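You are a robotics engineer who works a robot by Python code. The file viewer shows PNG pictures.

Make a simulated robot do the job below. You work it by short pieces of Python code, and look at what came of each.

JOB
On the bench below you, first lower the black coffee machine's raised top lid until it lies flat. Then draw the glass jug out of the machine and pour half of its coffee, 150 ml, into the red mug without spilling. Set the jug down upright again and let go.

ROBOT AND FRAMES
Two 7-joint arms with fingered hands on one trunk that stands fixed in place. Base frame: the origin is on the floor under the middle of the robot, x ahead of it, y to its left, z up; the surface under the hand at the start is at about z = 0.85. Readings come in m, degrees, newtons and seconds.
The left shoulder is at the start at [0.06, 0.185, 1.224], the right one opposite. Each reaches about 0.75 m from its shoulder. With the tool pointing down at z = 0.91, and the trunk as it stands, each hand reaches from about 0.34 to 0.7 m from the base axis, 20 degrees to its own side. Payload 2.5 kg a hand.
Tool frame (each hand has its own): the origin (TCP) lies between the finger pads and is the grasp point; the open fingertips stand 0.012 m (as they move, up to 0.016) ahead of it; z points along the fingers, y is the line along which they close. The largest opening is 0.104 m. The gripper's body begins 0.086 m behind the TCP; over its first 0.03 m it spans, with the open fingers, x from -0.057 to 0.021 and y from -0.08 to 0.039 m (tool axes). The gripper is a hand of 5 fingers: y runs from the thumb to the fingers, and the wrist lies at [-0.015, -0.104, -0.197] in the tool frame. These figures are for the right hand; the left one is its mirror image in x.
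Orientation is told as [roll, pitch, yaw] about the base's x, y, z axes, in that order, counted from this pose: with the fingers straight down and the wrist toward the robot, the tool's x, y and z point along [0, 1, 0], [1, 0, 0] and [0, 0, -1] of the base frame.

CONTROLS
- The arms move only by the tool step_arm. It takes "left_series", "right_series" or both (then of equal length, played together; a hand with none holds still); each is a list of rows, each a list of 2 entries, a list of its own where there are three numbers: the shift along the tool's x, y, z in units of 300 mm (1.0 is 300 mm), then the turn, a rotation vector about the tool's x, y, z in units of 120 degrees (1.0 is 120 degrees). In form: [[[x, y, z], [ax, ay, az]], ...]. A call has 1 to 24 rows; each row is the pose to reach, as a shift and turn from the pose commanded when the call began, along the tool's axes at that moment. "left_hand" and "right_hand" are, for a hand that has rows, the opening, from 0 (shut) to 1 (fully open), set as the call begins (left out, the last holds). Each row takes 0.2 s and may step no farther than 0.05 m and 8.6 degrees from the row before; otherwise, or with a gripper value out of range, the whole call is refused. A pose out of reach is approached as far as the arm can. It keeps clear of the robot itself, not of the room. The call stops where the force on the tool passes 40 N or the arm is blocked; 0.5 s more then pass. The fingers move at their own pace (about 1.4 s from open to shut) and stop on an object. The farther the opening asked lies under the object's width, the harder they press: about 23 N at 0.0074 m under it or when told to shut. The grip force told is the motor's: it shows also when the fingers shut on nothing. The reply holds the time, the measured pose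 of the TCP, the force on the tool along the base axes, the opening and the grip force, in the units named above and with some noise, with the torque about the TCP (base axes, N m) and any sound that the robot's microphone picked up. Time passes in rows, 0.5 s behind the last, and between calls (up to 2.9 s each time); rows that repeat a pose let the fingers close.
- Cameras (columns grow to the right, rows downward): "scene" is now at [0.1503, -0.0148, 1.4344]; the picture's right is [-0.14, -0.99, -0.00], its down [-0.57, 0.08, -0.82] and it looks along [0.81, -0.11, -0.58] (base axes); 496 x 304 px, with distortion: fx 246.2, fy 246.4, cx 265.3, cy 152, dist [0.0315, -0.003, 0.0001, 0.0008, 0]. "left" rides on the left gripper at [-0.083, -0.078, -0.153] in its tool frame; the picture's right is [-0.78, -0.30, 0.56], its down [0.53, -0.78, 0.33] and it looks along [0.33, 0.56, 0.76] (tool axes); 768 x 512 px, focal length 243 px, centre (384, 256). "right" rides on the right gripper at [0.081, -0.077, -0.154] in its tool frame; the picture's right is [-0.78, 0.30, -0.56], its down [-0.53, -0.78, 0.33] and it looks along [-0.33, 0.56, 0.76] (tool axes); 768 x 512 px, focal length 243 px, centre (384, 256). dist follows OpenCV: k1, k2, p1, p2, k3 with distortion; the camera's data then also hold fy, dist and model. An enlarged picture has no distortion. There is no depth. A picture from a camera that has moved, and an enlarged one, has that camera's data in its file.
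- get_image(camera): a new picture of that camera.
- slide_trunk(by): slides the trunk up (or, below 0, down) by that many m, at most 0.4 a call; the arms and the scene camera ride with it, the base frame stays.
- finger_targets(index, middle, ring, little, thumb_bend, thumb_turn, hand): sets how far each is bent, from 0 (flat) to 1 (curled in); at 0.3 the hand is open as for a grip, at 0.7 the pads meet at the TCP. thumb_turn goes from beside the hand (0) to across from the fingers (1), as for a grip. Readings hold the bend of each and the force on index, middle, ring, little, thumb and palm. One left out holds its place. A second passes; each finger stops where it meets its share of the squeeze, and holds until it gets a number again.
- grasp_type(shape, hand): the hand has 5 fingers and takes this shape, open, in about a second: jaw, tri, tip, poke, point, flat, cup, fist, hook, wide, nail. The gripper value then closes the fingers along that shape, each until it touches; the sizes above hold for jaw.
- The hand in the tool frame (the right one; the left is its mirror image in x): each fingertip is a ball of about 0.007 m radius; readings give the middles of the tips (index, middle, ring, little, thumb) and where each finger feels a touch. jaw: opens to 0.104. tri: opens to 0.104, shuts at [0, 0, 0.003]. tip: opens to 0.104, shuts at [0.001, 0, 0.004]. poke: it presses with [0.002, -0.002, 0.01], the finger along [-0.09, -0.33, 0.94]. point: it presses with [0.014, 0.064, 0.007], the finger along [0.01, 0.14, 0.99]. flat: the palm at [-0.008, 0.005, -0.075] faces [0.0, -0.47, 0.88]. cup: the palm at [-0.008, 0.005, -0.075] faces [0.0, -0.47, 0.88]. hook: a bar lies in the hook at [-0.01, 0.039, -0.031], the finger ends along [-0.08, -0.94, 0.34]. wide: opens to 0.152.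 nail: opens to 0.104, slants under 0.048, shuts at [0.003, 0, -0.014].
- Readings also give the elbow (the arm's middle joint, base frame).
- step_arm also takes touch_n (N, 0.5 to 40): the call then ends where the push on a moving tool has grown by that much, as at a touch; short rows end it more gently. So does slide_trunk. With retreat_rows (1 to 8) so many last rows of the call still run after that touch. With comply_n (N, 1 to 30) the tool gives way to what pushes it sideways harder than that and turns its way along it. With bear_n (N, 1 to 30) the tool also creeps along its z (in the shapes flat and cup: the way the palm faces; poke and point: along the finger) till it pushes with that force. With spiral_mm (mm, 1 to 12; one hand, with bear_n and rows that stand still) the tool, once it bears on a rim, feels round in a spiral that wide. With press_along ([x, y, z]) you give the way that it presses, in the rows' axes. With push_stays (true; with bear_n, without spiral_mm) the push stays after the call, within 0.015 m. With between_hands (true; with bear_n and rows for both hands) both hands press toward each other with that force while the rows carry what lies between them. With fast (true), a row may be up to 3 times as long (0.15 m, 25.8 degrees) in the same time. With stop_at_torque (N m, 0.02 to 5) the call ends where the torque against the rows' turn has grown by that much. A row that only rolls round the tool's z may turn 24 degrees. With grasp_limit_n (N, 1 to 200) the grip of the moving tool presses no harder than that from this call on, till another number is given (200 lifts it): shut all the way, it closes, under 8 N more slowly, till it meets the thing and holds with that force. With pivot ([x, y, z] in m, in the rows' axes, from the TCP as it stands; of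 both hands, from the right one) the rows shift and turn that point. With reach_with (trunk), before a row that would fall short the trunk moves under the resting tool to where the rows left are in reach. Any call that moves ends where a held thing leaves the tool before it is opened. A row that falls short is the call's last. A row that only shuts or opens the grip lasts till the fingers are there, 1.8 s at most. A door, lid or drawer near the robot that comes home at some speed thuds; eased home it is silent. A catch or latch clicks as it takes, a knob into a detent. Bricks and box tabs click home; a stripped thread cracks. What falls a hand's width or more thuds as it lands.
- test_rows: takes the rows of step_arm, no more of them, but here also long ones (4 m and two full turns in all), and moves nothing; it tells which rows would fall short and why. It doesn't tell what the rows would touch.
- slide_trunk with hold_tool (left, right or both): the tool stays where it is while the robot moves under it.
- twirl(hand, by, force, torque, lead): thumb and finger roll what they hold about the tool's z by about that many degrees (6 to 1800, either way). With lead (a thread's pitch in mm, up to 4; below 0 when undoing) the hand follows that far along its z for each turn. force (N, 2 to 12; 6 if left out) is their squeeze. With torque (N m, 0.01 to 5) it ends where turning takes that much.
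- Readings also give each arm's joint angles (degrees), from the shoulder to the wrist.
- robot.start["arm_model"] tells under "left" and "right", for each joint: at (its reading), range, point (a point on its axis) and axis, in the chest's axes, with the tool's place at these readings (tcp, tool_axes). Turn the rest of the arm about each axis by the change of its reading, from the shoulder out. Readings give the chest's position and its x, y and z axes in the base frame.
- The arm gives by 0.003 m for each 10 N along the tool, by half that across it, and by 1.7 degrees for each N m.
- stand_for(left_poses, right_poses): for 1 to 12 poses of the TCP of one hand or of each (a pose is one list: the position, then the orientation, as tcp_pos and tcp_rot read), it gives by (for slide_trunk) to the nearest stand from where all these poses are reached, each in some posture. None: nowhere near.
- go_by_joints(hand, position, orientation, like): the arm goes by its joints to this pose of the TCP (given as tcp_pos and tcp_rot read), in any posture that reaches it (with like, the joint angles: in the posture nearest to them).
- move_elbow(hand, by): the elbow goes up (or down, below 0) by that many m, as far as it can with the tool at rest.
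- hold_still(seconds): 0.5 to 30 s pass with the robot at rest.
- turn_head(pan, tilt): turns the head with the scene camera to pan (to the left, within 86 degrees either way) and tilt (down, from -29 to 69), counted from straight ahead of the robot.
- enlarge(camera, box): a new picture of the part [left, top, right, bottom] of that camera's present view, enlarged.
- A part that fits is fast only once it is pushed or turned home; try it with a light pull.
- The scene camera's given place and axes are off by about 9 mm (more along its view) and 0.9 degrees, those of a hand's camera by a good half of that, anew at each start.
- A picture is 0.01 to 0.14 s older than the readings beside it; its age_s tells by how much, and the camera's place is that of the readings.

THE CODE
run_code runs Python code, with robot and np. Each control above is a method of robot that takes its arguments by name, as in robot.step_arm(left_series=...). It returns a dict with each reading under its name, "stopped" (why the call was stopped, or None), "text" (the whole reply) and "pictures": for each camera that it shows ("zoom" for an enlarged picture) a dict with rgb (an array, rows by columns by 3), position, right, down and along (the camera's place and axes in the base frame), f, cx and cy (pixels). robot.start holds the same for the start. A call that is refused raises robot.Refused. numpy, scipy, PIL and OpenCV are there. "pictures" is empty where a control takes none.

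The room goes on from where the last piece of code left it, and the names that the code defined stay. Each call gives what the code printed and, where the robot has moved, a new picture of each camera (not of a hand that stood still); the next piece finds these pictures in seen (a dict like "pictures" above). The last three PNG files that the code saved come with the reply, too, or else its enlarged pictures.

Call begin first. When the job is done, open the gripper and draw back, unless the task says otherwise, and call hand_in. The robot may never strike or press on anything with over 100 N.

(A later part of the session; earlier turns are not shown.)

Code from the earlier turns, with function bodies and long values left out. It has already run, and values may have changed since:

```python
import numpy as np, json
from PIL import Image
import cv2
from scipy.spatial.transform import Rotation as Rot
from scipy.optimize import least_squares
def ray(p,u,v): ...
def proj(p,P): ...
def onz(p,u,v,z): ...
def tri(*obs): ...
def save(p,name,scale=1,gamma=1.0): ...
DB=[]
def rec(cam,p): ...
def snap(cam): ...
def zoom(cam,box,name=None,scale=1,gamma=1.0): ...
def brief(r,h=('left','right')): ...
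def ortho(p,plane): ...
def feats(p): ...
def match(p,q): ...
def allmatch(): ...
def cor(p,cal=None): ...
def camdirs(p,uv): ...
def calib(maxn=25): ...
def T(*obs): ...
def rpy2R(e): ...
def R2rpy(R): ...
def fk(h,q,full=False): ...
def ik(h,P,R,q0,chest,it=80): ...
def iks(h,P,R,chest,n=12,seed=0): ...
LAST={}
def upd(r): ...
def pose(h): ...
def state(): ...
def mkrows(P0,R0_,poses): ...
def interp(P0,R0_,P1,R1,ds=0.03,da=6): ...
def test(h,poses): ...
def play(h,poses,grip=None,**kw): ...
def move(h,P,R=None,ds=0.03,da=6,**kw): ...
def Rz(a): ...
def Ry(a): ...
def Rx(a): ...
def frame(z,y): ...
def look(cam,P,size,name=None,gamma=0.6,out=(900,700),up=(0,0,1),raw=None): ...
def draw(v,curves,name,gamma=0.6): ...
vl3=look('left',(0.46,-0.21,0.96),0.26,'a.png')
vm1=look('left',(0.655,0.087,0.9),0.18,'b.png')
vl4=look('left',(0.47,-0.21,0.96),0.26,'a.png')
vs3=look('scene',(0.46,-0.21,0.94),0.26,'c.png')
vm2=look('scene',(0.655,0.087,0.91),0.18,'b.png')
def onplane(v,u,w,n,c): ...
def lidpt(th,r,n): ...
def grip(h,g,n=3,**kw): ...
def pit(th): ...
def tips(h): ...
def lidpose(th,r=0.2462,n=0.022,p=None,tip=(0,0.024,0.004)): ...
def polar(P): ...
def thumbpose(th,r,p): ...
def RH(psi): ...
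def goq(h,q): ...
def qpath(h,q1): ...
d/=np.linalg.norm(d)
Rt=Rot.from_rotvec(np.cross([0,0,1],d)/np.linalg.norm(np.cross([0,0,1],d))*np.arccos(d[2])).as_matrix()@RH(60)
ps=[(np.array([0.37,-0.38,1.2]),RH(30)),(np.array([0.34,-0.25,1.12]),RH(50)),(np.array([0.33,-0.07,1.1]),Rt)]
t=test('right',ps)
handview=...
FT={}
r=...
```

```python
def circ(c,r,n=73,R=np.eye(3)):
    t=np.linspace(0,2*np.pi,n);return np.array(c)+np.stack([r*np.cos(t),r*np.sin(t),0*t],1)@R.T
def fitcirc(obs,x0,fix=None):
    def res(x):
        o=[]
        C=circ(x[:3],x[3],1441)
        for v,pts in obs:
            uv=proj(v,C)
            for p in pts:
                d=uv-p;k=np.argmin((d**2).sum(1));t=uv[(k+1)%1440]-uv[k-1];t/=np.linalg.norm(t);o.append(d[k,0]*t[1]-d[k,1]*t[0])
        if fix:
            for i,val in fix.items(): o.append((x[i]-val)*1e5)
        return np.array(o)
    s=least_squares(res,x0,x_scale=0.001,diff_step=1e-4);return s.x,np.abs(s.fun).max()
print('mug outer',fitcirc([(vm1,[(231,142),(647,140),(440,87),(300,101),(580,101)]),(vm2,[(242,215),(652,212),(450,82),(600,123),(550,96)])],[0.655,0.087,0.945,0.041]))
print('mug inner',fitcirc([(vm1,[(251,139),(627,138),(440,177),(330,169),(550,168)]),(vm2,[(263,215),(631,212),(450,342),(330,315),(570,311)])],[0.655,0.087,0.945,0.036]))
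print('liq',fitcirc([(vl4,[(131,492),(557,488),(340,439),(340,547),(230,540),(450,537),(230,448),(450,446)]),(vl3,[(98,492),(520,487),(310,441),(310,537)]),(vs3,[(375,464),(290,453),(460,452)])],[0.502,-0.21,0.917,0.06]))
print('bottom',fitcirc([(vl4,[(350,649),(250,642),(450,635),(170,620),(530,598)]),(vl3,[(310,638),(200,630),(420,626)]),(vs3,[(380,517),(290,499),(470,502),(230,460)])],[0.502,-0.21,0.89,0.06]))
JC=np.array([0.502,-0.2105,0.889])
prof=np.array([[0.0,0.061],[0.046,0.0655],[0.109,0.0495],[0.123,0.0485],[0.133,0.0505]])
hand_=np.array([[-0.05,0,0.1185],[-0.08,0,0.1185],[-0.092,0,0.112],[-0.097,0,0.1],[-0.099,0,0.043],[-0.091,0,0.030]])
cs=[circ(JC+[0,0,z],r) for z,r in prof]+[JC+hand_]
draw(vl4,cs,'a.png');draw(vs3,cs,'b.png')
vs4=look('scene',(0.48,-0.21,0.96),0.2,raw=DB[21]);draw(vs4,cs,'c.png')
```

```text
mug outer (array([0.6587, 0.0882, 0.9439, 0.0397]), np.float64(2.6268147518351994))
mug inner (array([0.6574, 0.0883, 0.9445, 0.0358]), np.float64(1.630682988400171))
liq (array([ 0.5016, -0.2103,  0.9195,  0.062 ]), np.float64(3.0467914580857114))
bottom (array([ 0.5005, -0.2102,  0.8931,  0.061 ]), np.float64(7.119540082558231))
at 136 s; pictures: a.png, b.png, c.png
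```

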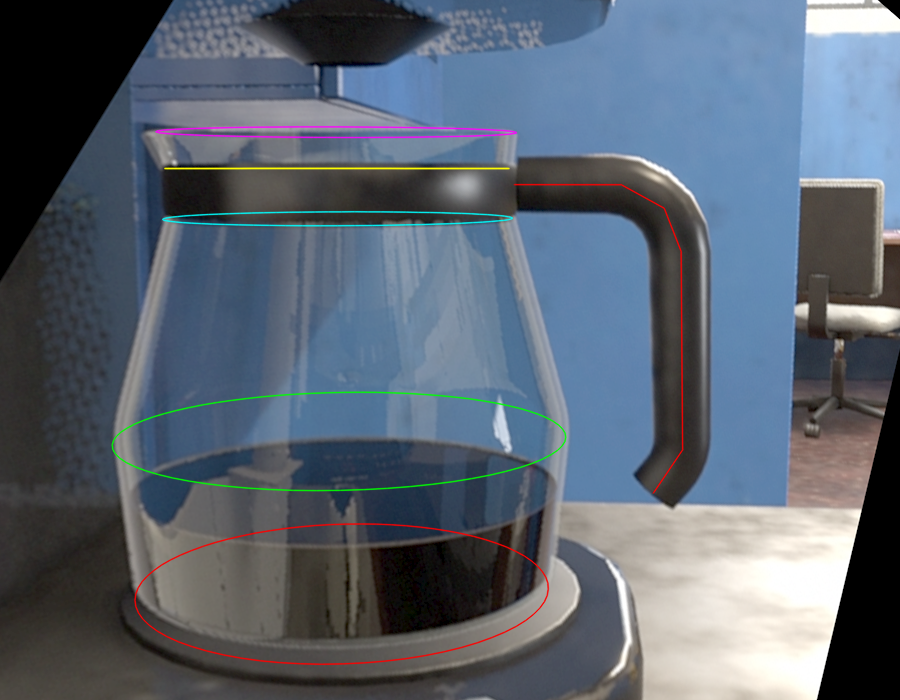

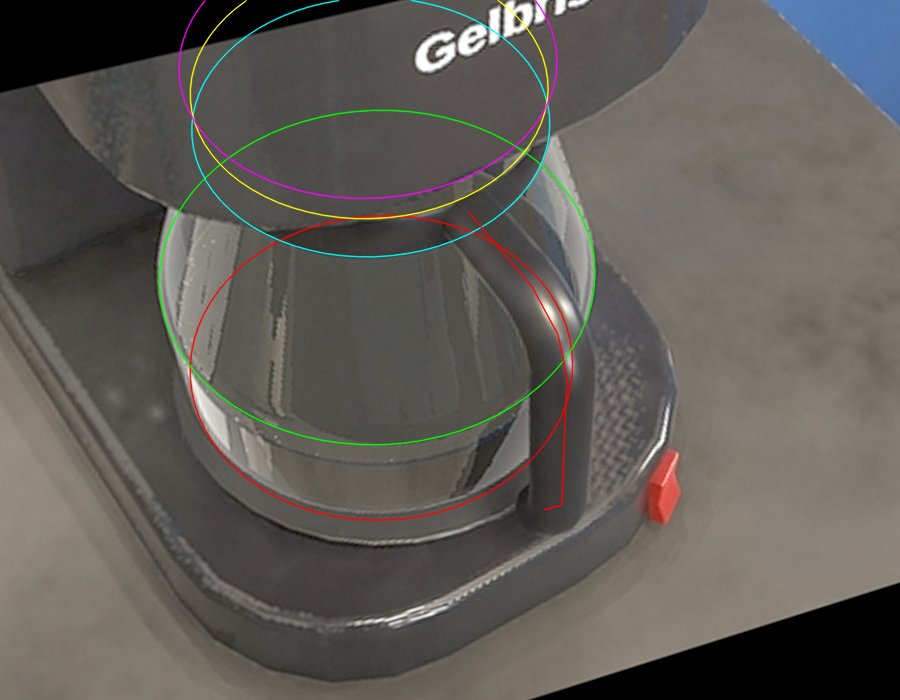

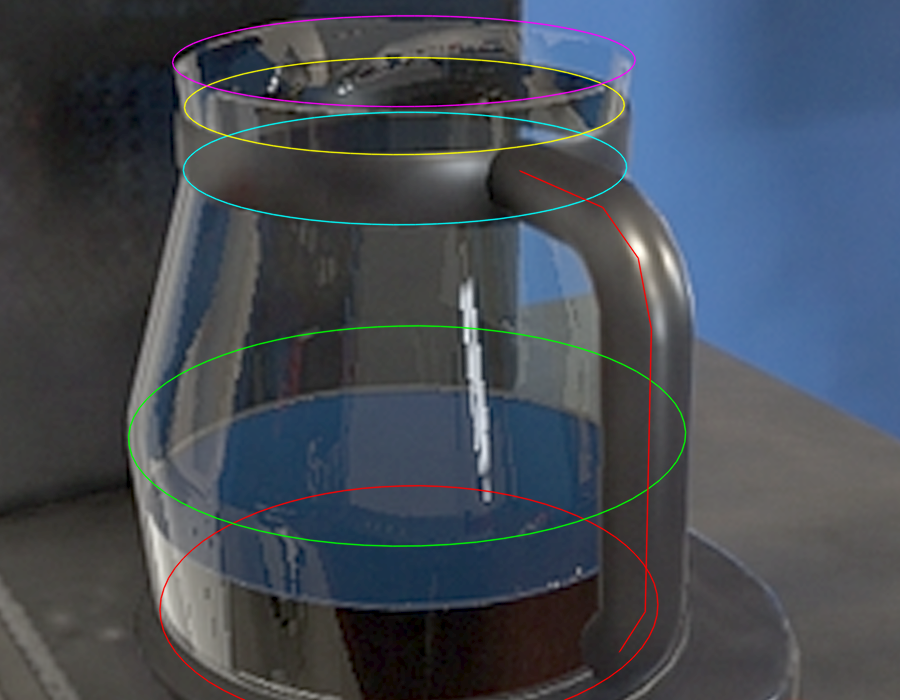

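```python
r=upd(robot.grasp_type(shape='jaw',hand='right'))
ps=[(np.array([0.31,-0.2,1.08]),RH(55)),(np.array([0.34,-0.36,1.06]),RH(65)),(np.array([0.45,-0.39,1.04]),RH(70))]
t=test('right',ps);print(t)
r=grip('right',0.5,5)
if t.startswith('every'):
    for P,R in ps: r=move('right',P,R);brief(r,'right')
    r=upd(robot.slide_trunk(by=-0.085));brief(r);chest=np.array(r['chest position'])
JC=np.array([0.5018,-0.2103,0.891])
def LH(psi): return Rz(-psi)@frame([1,0,0],[0,1,0])
BAR=np.array([0.404,-0.2105,0.979])
def entry(yb,zb,psi=70,dz=0):
    R=LH(psi);return BAR+[0,0,dz]-R@np.array([0,yb,zb]),R
Pg,Rg=entry(0.008,-0.06)
LIP=np.array([0.056,0,0.131])
def hand_for(Pj,Rj,Pg=Pg,Rg=Rg): return Pj+Rj@(Pg-JC),Rj@Rg
def pourpose(tau,lip,al=0):
    Rj=Rz(al)@Ry(tau);return np.array(lip)-Rj@LIP,Rj
ps=[(np.array([0.42,0.05,1.1]),LH(80)),entry(-0.005,0.09),entry(-0.003,0),(Pg,Rg),hand_for(JC+[-0.04,0.03,0.006],np.eye(3)),hand_for(JC+[-0.05,0.19,0.006],np.eye(3))]
for tau,lip in [(0,(0.58,0.088,1.03)),(30,(0.62,0.088,0.995)),(50,(0.64,0.088,0.972)),(65,(0.643,0.088,0.965)),(85,(0.645,0.088,0.962))]:
    ps.append(hand_for(*pourpose(tau,lip)))
print(test('left',ps))
q=LAST['left_joint angles']
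for P,R in ps:
    q,e,m,pts=ik('left',P,R,q,chest);print(P,q.round(0),round(e,3),round(m),pts[3],pts[5])
```

```text
every row is in reach
right fingertips at the last pose, as now bent (base frame): [[0.506, -0.407, 1.045], [0.508, -0.407, 1.028], [0.507, -0.41, 1.011], [0.497, -0.426, 0.993], [0.397, -0.368, 1.039]]
t 140.2 stopped None
right pos [0.3105, -0.1992, 1.0786] rot [89.9, -0.1, -35.1] F [-0.2, 0.0, -0.4] T [0.0, -0.02, -0.01] w 0.0515 ff [0.0, 0.1, 0.0, 0.0, 0.0, 0.1] q [-53.7, 15.8, 22.4, 130.2, 136.9, -25.5, -21.3] elb [-0.1363, -0.2664, 1.1204]
t 141.9 stopped None
right pos [0.3423, -0.3623, 1.059] rot [90.1, 0.0, -24.8] F [0.7, -0.1, 0.3] T [-0.02, 0.01, -0.02] w 0.0515 ff [0.1, 0.0, 0.0, 0.0, 0.0, 0.1] q [-31.6, 34.6, 38.3, 86.8, 140.3, -61.7, -9.9] elb [-0.0377, -0.3468, 1.0991]
t 143.4 stopped None
right pos [0.4492, -0.3908, 1.0401] rot [90.1, 0.3, -20.0] F [0.3, -1.0, -0.1] T [-0.01, -0.01, -0.03] w 0.0515 ff [0.1, 0.0, 0.0, 0.1, 0.1, 0.0] q [6.0, 43.8, 17.1, 49.7, 134.6, -72.3, -14.1] elb [0.1016, -0.3773, 1.102]
t 145.0 stopped None
left pos [0.4987, 0.0997, 1.064] rot [-90.1, 0.1, -0.2] F [0.2, 0.0, -0.4] T [0.03, -0.04, 0.01] w 0.1038 ff [0.0, 0.0, 0.0, 0.0, 0.0, 0.1] q [55.9, 62.6, -77.9, 95.2, 21.8, 25.8, 138.0] elb [0.1794, 0.4156, 1.1267]
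right pos [0.4507, -0.3906, 0.9562] rot [90.1, 0.1, -20.1] F [-0.6, 0.4, -0.6] T [0.01, -0.03, 0.0] w 0.0515 ff [0.0, 0.0, 0.0, 0.0, 0.1, 0.0] q [5.9, 44.5, 15.7, 49.5, 136.3, -71.8, -14.7] elb [0.0999, -0.3782, 1.0203]
left hand would fall short: row 9, 10 (row 9: joint 3, 5 at its end (1 is at the shoulder); short by 0.03 m and 13.0 degrees; another posture of the arm reaches the last pose; with reach_with the robot looks for a place from which the rows are in reach)
left fingertips at the last pose, as now bent (base frame): [[0.601, 0.046, 1.043], [0.584, 0.046, 1.04], [0.567, 0.05, 1.039], [0.551, 0.067, 1.047], [0.585, 0.007, 1.152]]
[0.42 0.05 1.1 ] [  3.  49. -19. 131.  49. -16.  91.] 0.0 13 [0.0919 0.3853 1.0248] [0.2829 0.2261 1.0849]
[ 0.3779 -0.1242  0.979 ] [-17.  -2. -35. 113.  -4.  -9.  83.] 0.0 21 [-0.0022  0.163   0.9418] [0.2123 0.0254 0.9639]
[ 0.4068 -0.2095  0.979 ] [-11. -19. -37.  94. -23.  -6.  91.] 0.0 4 [0.0313 0.0859 0.9537] [ 0.2412 -0.0598  0.9639]
[ 0.417  -0.2696  0.979 ] [ -9. -23. -33.  80. -27.  -1.  86.] 0.087 0 [0.0402 0.0688 0.9602] [ 0.245  -0.0798  0.9234]
[ 0.377  -0.2396  0.985 ] [-18. -23. -39.  93. -35.  -4.  95.] 0.018 0 [0.0021 0.0672 0.9674] [ 0.2086 -0.0835  0.9612]
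[ 0.367  -0.0796  0.985 ] [-19.   8. -34. 120.  -8. -10.  94.] 0.0 24 [-0.0097  0.2122  0.9443] [0.2014 0.07   0.9699]
[0.4392 0.0287 0.987 ] [ -6.  30. -25. 115.  24.  -6.  89.] 0.0 29 [0.0547 0.3104 0.9644] [0.2736 0.1783 0.9719]
[0.4766 0.0287 1.0282] [ 12.  21. -15. 123.  37. -62. 101.] 0.0 21 [0.134  0.2763 0.9597] [0.3256 0.1783 1.0979]
[0.5166 0.0287 1.0522] [ 38.  27. -25. 109.  53. -78. 118.] 0.0 35 [0.2274 0.3007 1.024 ] [0.3985 0.1783 1.1694]
[0.5445 0.0287 1.0744] [ 63.  33. -45.  90.  74. -78. 126.] 0.0 37 [0.277  0.3185 1.1088] [0.4608 0.1783 1.2182]
[0.5899 0.0287 1.0985] [ 87.  18. -63.  44.  98. -88. 114.] 0.0 27 [0.3238 0.2531 1.2006] [0.5604 0.1783 1.2622]
at 145 s; pictures: scene, right, left
```

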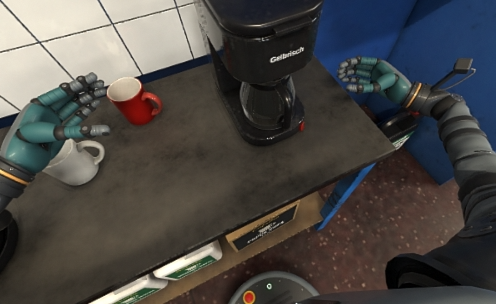

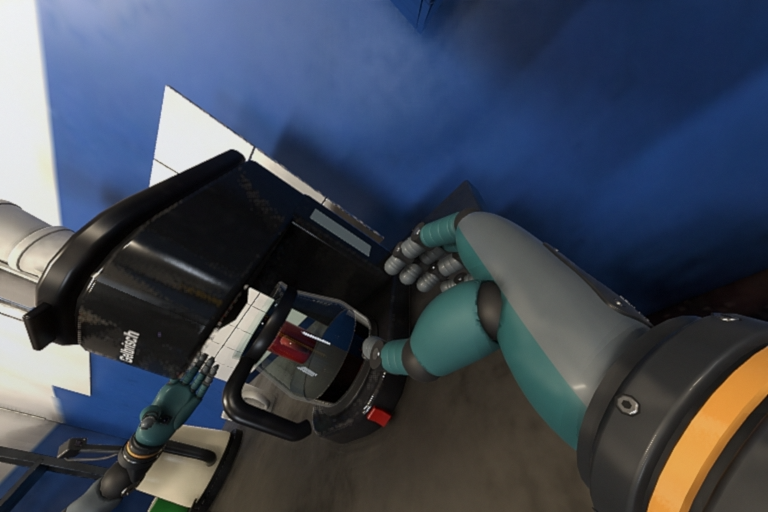

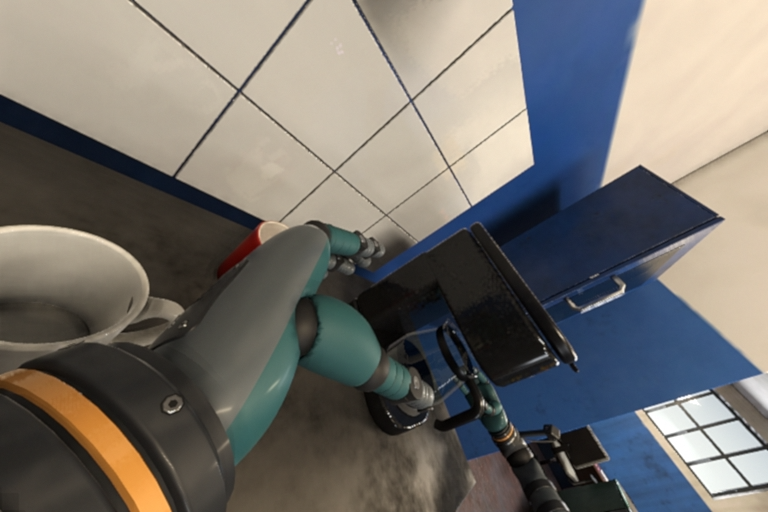

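```python
r=move('left',(0.44,0.03,1.05),LH(80));brief(r,'left')
r=grip('left',0.25,6)
r=upd(robot.finger_targets(thumb_bend=0.25,hand='left'));print(r['left_bend'],r['left_fingertips'])
r=move('left',*entry(-0.003,0.10));brief(r,'left')
r=move('left',*entry(-0.002,0.03),ds=0.015,touch_n=3);brief(r,'left')
upd(robot.turn_head(pan=-28,tilt=50))
print(tips('left'))
v=look('right',(0.42,-0.2,0.96),0.18);draw(v,[[t] for t in tips('left')]+[JC+hand_-[0,0,0.002]],'a.png')
v=look('scene',(0.41,-0.19,0.96),0.2);draw(v,[[t] for t in tips('left')]+[JC+hand_-[0,0,0.002]],'b.png')
```

```text
t 146.9 stopped None
left pos [0.4434, 0.0296, 1.0497] rot [-89.8, 0.1, 10.1] F [0.1, -0.1, 0.2] T [-0.05, -0.01, 0.0] w 0.1038 ff [0.1, 0.0, 0.1, 0.0, 0.0, 0.0] q [10.5, 47.5, -33.9, 120.7, 30.0, -7.2, 105.0] elb [0.1111, 0.3751, 1.021]
[0.6, 0.6, 0.6, 0.6, 0.3, 1.0] [[-0.0058, 0.0209, 0.0042], [0.0115, 0.0204, 0.0045], [0.0277, 0.0211, -0.0002], [0.0434, 0.0229, -0.0115], [0.007, -0.06, 0.001]]
t 152.2 stopped None
left pos [0.3698, -0.1149, 0.9802] rot [-90.0, -0.1, 20.1] F [-0.3, 0.0, 0.0] T [-0.05, 0.0, -0.02] w 0.068 ff [0.0, 0.1, 0.0, 0.0, 0.0, 0.0] q [-18.8, 0.3, -35.2, 115.3, -5.2, -9.2, 84.5] elb [-0.0106, 0.1748, 0.945]
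t 156.7 stopped None
left pos [0.3937, -0.1812, 0.9779] rot [-90.2, 0.3, 20.1] F [-0.2, 0.6, 0.5] T [0.03, 0.02, 0.01] w 0.068 ff [0.1, 0.1, 0.1, 0.1, 0.0, 0.1] q [-1.1, -0.2, -51.3, 101.8, -61.0, -21.1, 148.5] elb [0.0643, 0.1675, 0.9347]
[[ 0.4147 -0.1777  0.9834]
 [ 0.4143 -0.1783  0.9661]
 [ 0.4132 -0.1737  0.9499]
 [ 0.411  -0.1626  0.9341]
 [ 0.3353 -0.2028  0.9709]]
at 158 s; pictures: scene, left, a.png, b.png
```

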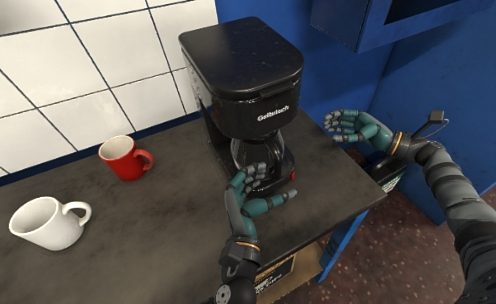

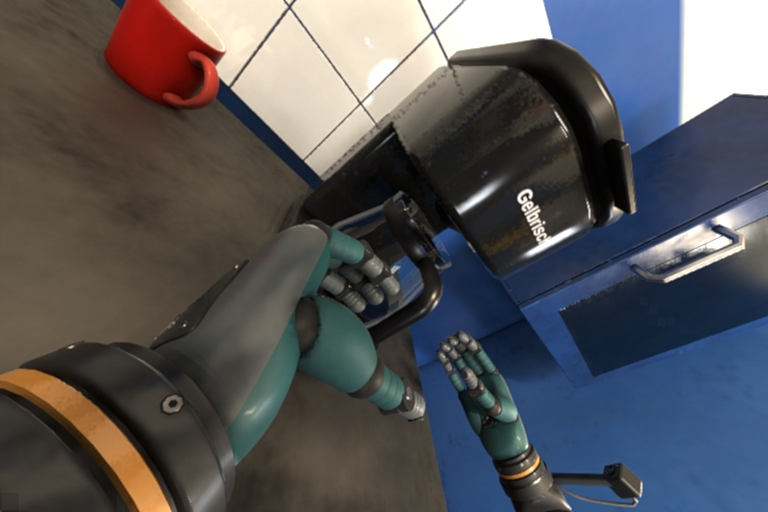

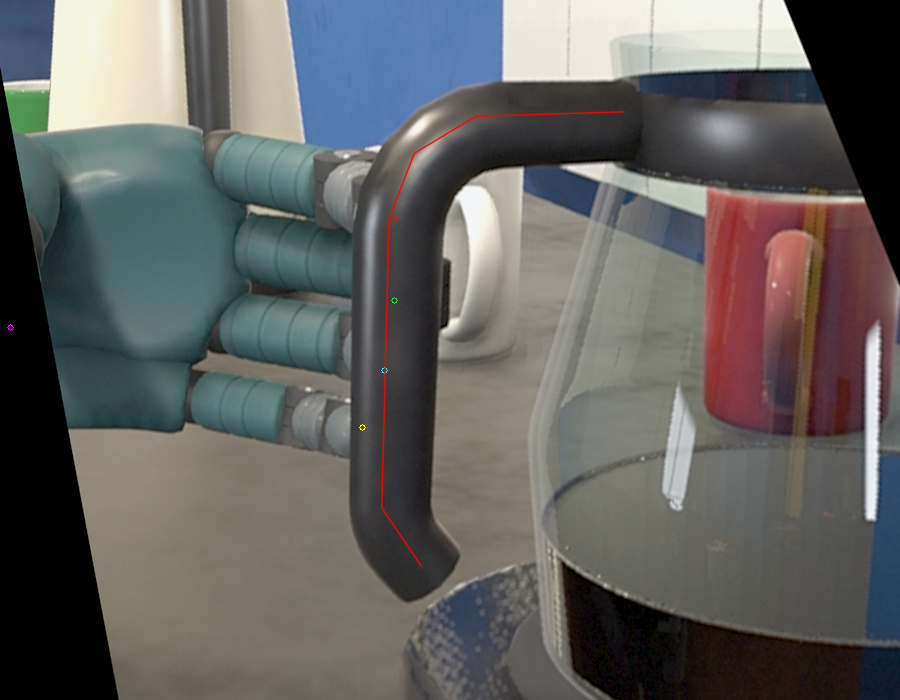

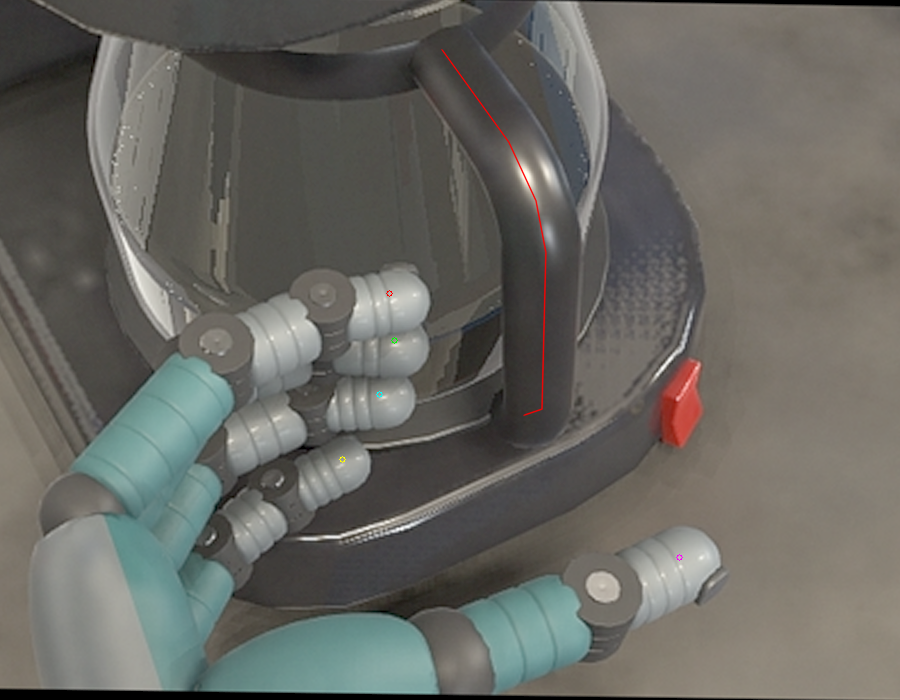

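```python
r=upd(robot.move_elbow(hand='left',by=0.12));brief(r,'left')
BAR=np.array([0.4043,-0.2105,0.978])
r=move('left',*entry(-0.001,0.002),ds=0.007,touch_n=2.5);brief(r,'left')
if not r['stopped']:
    r=move('left',*entry(0.005,-0.024),ds=0.005,touch_n=2.5);brief(r,'left')
def views():
    c=[[t] for t in tips('left')]+[JC+hand_-[0,0,0.002],circ(JC+[0,0,0.046],0.0655)]
    v=look('right',(0.42,-0.2,0.96),0.18);draw(v,c,'a.png')
    v=look('scene',(0.41,-0.2,0.96),0.2);draw(v,c,'b.png')
    v=look('left',(0.41,-0.21,0.97),0.16);draw(v,c,'c.png')
views()
```

```text
t 158.8 stopped None
left pos [0.3957, -0.1805, 0.9772] rot [-90.3, 0.3, 20.1] F [-0.2, -0.5, 0.5] T [0.01, 0.02, 0.0] w 0.068 ff [0.1, 0.0, 0.0, 0.0, 0.0, 0.0] q [18.4, 10.2, -72.6, 101.6, -61.7, -41.9, 170.1] elb [0.1515, 0.2147, 0.9501]
t 160.4 stopped None
left pos [0.4029, -0.2101, 0.9798] rot [-89.9, -0.1, 20.0] F [0.2, 0.0, -0.7] T [-0.04, -0.02, 0.01] w 0.068 ff [0.1, 0.0, 0.0, 0.0, 0.1, 0.0] q [19.7, 4.1, -72.2, 95.6, -61.5, -41.4, 168.6] elb [0.1563, 0.187, 0.9489]
t 162.0 stopped None
left pos [0.4085, -0.2336, 0.9758] rot [-89.9, -0.1, 19.9] F [-1.5, 1.0, 0.1] T [0.03, 0.03, 0.05] w 0.068 ff [0.0, 0.3, 1.4, 0.0, 0.0, 0.1] q [21.4, -1.0, -73.1, 89.0, -63.0, -41.6, 170.9] elb [0.1612, 0.1621, 0.9553]
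at 162 s; pictures: scene, left, a.png, b.png, c.png
```

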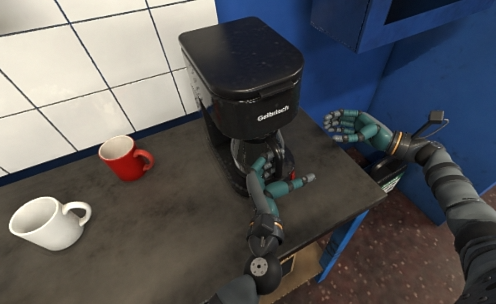

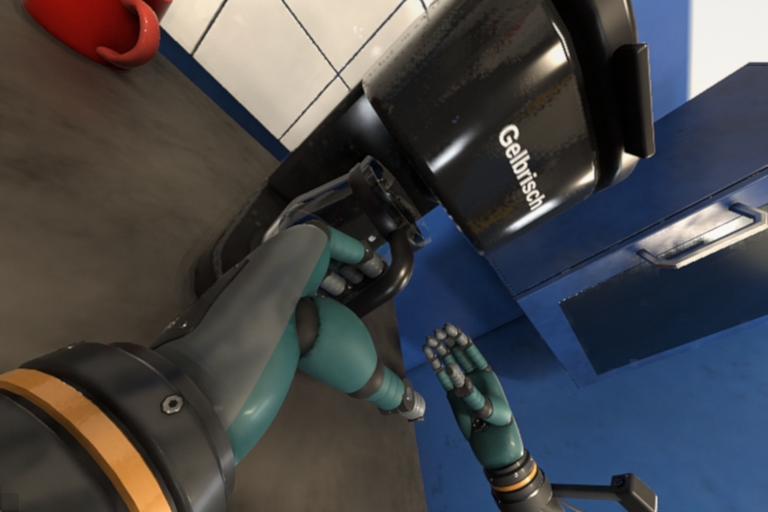

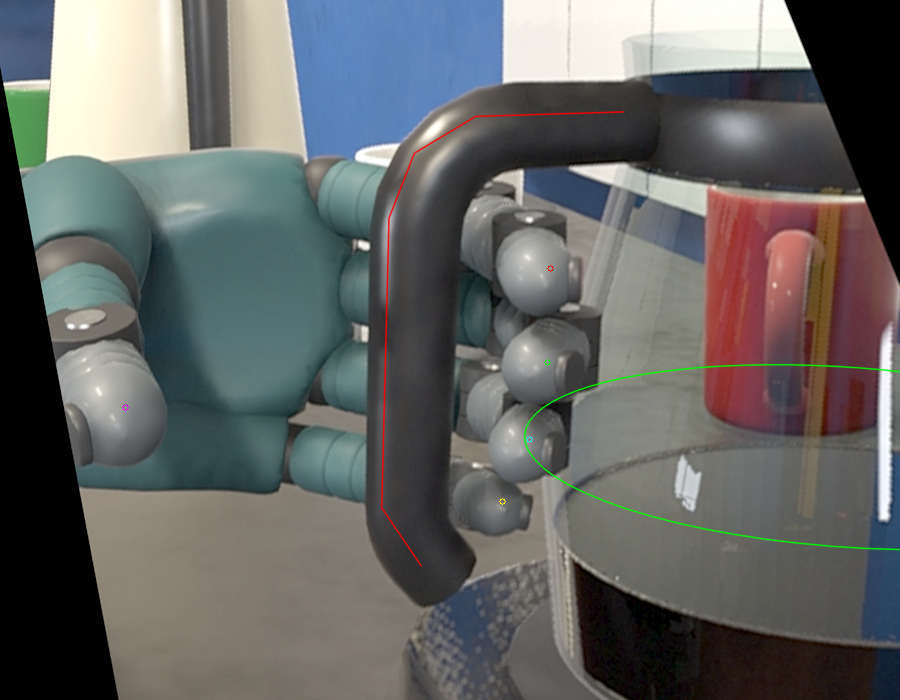

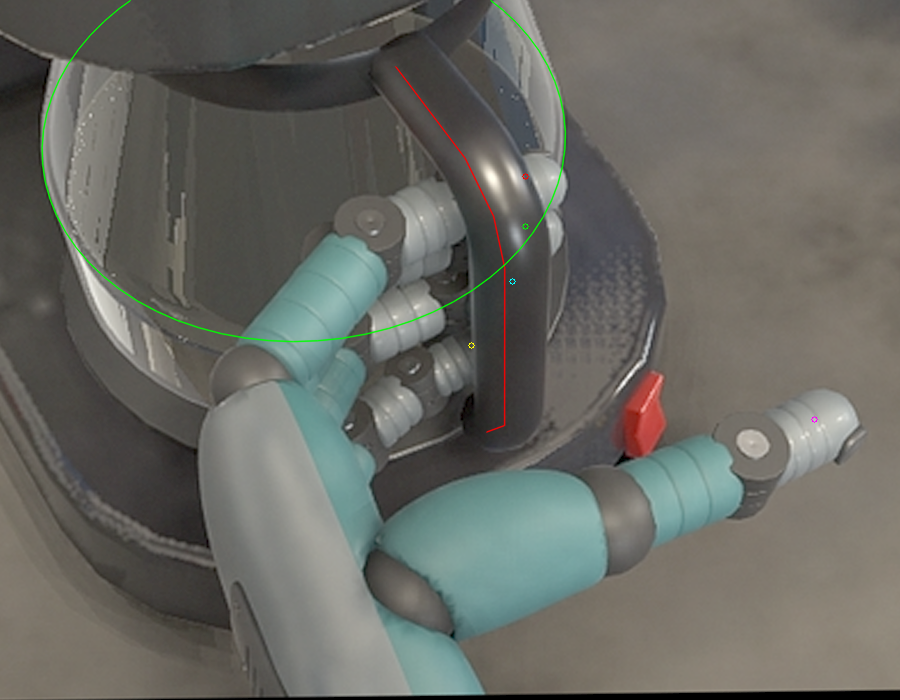

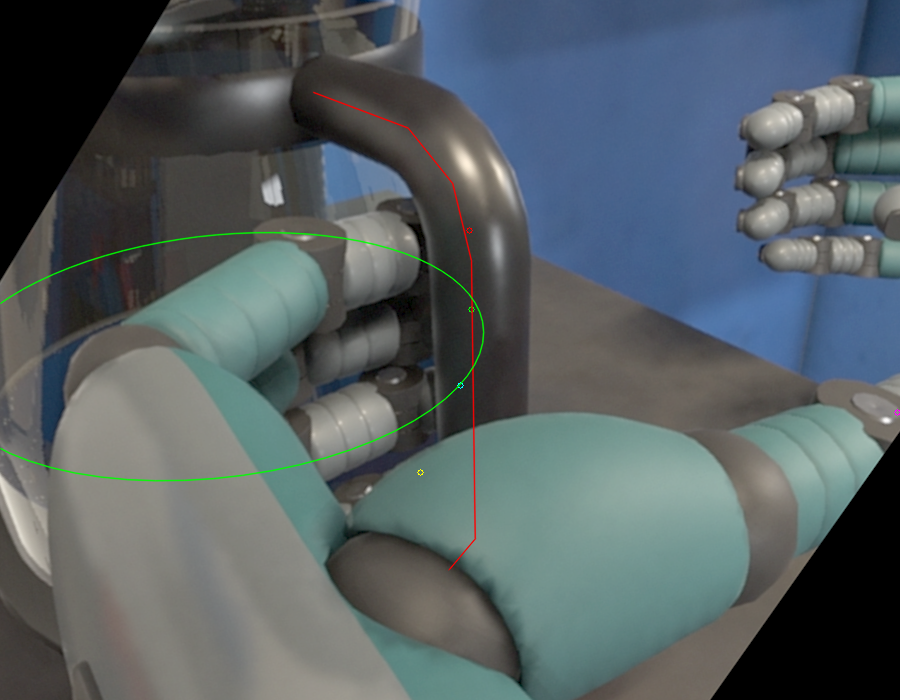

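```python
def views(size=0.18,c0=(0.42,-0.21,0.965)):
    global VR,VS,VL
    P,R=pose('left')
    c=[[t] for t in tips('left')]+[JC+hand_-[0,0,0.002],circ(JC+[0,0,0.046],0.0655)]
    VR=look('right',c0,size);draw(VR,c,'a.png')
    VS=look('scene',c0,size);draw(VS,c,'b.png')
    VL=look('left',c0,size*0.9);draw(VL,c,'c.png')
BAR=np.array([0.4068,-0.213,0.980])
r=upd(robot.finger_targets(index=0.65,middle=0.69,ring=0.68,hand='left'));brief(r,'left');print(r['left_bend'],r['left_fingertips'])
r=move('left',*entry(0.008,-0.04),ds=0.004,touch_n=2.5);brief(r,'left')
views()
```

```text
t 162.8 stopped None
left pos [0.409, -0.2345, 0.9762] rot [-89.8, -0.1, 20.2] F [0.6, -0.5, -0.1] T [0.02, 0.0, 0.02] w 0.0625 ff [0.0, 0.0, 0.1, 0.0, 0.0, 0.0] q [21.4, -0.9, -73.0, 89.0, -63.1, -41.5, 170.9] elb [0.1618, 0.1602, 0.9521]
[0.65, 0.69, 0.65, 0.6, 0.34, 1.0] [[-0.0056, 0.0142, 0.0043], [0.011, 0.008, 0.003], [0.0281, 0.0137, 0.0013], [0.0434, 0.0229, -0.0115], [0.0071, -0.0622, 0.0004]]
t 164.3 stopped None
left pos [0.4124, -0.2535, 0.9807] rot [-89.9, 0.0, 19.6] F [0.4, 1.3, -0.7] T [0.01, 0.03, 0.01] w 0.0625 ff [0.7, 0.0, 0.5, 0.0, 0.0, 0.1] q [23.8, -4.4, -74.2, 84.9, -62.2, -42.1, 171.8] elb [0.1721, 0.1441, 0.9599]
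at 164 s; pictures: scene, left, a.png, b.png, c.png
```

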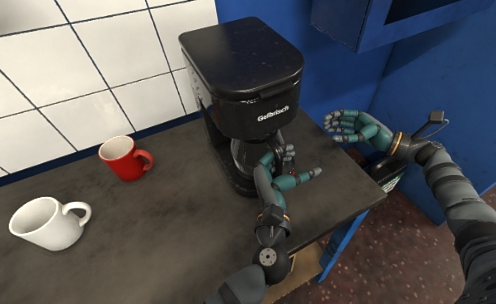

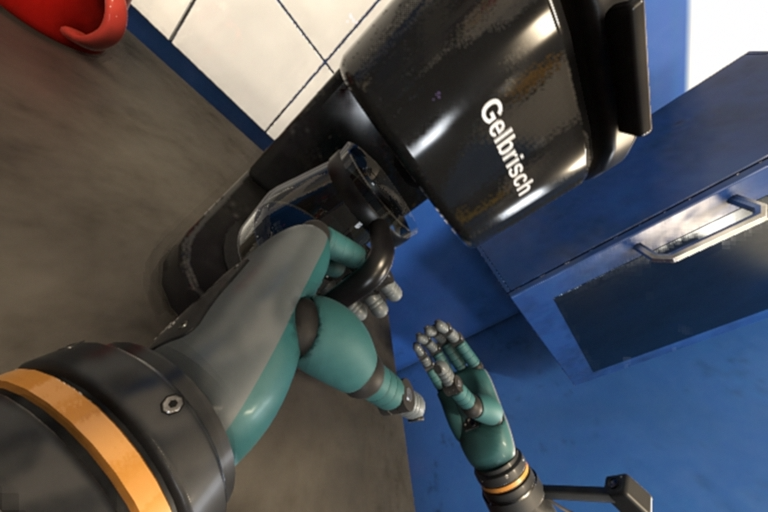

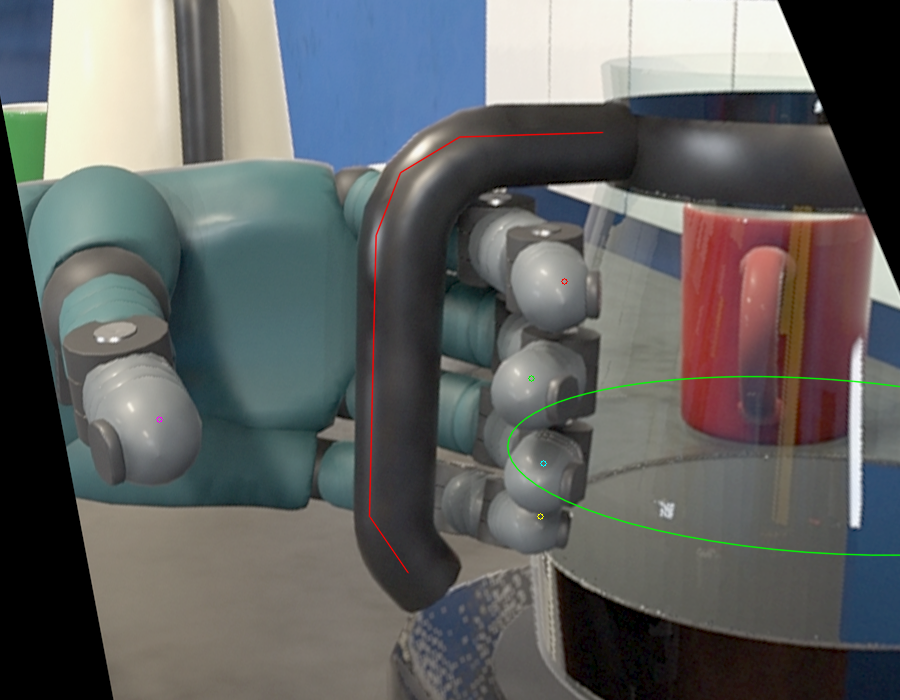

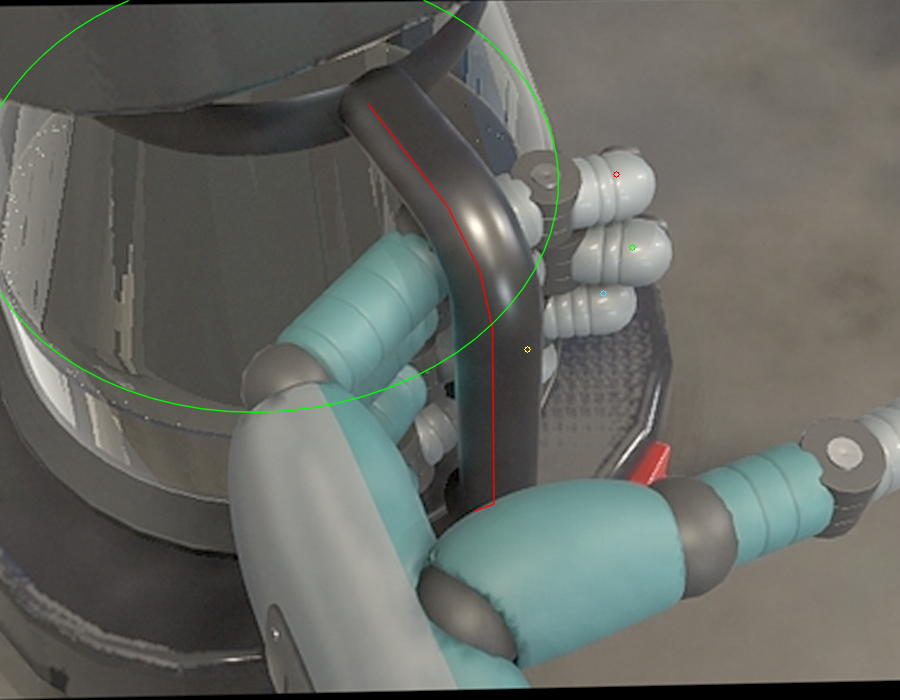

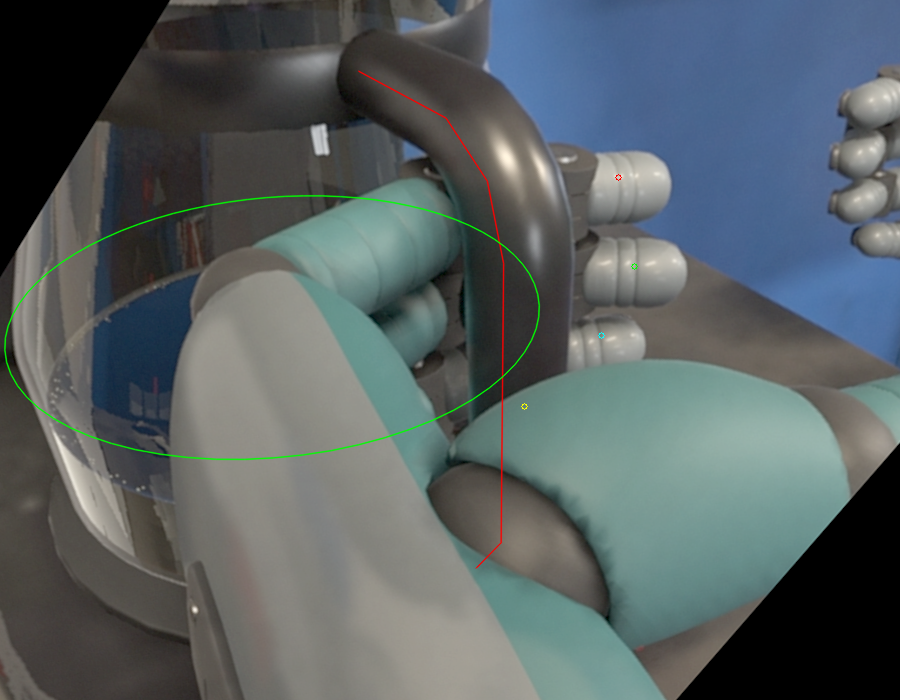

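```python
BAR=np.array([0.4075,-0.2155,0.979])
def tch(r):
    print({k:r[k] for k in r if k.startswith('left') and ('touch' in k or 'bend' in k or 'tips' in k or 'finger_force' in k or 'mean' in k)})
r=upd(robot.finger_targets(middle=0.72,ring=0.72,hand='left'));brief(r,'left');tch(r)
r=move('left',*entry(0.007,-0.05),ds=0.004,touch_n=2.5);brief(r,'left');tch(r)
r=upd(robot.finger_targets(index=0.7,middle=0.76,ring=0.76,little=0.68,hand='left'));brief(r,'left');tch(r)
r=move('left',*entry(0.006,-0.06),ds=0.004,touch_n=2.5);brief(r,'left');tch(r)
views()
```

```text
t 165.6 stopped None
left pos [0.4126, -0.254, 0.981] rot [-89.9, 0.0, 19.5] F [-0.1, -0.3, -0.6] T [0.0, 0.02, 0.01] w 0.0625 ff [0.7, 0.1, 0.0, 0.1, 0.0, 0.0] q [23.9, -4.4, -74.2, 84.9, -62.2, -42.0, 171.8] elb [0.1721, 0.1441, 0.9599]
{'left_mean force': [0.32, 0.41, -0.44], 'left_finger_force': 0.5, 'left_bend': [0.65, 0.72, 0.72, 0.6, 0.34, 1.0], 'left_fingertips': [[-0.0056, 0.0142, 0.0043], [0.0107, 0.0032, 0.0001], [0.0274, 0.0017, -0.0027], [0.0434, 0.0229, -0.0115], [0.0071, -0.0622, 0.0004]], 'left_touch': [[-0.0147, 0.0257, -0.0375], None, None, None, None]}
t 166.9 stopped None
left pos [0.4146, -0.2588, 0.9793] rot [-90.2, 0.3, 19.9] F [-0.1, -0.3, -0.5] T [0.0, 0.01, 0.06] w 0.0622 ff [0.1, 0.1, 0.0, 0.0, 0.1, 0.0] q [22.6, -6.4, -72.5, 82.6, -64.3, -40.7, 172.4] elb [0.1686, 0.1341, 0.9608]
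{'left_finger_force': 0.6, 'left_bend': [0.65, 0.72, 0.72, 0.6, 0.34, 1.0], 'left_fingertips': [[-0.0064, 0.0124, 0.0042], [0.0107, 0.0032, 0.0001], [0.0274, 0.0017, -0.0027], [0.0434, 0.0229, -0.0115], [0.0071, -0.0622, 0.0004]]}
t 169.0 stopped None
left pos [0.4159, -0.2579, 0.9802] rot [-90.3, -0.1, 19.9] F [-1.2, -0.2, -1.1] T [-0.05, 0.05, 0.09] w 0.0555 ff [1.3, 1.2, 0.6, 0.0, 0.0, 0.0] q [22.8, -6.3, -72.4, 82.4, -64.5, -40.4, 172.6] elb [0.1672, 0.136, 0.9625]
{'left_mean force': [0.29, -0.11, -0.37], 'left_finger_force': 1.6, 'left_bend': [0.7, 0.76, 0.78, 0.68, 0.34, 1.0], 'left_fingertips': [[-0.0064, 0.0066, 0.0036], [0.0101, -0.0047, -0.008], [0.025, -0.008, -0.0136], [0.0436, 0.0115, -0.012], [0.0071, -0.0622, 0.0004]], 'left_touch': [[-0.0139, 0.02, -0.0412], [0.013, 0.0423, -0.0296], [0.0353, 0.0373, -0.034], None, None]}
t 171.0 stopped stopped in row 3 (left hand): the force on the tool changed by as much as was asked; the commanded pose now lies on the row's line, as far along as the tool got
left pos [0.4179, -0.2592, 0.9803] rot [-90.3, -0.2, 19.8] F [-1.9, -0.4, 1.1] T [0.05, 0.02, 0.09] w 0.058 ff [0.1, 4.0, 0.1, 0.0, 0.0, 0.0] q [22.9, -6.5, -72.3, 82.0, -64.9, -40.2, 172.8] elb [0.1691, 0.1346, 0.9597]
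{'left_finger_force': 1.8, 'left_bend': [0.68, 0.76, 0.76, 0.68, 0.34, 1.0], 'left_fingertips': [[-0.0042, 0.0108, 0.0036], [0.0108, -0.0039, -0.0071], [0.026, -0.0047, -0.0111], [0.0436, 0.0115, -0.012], [0.0071, -0.0622, 0.0004]], 'left_touch': [None, [0.0172, 0.0391, -0.0309], None, None, None]}
at 171 s; pictures: scene, left, a.png, b.png, c.png
```

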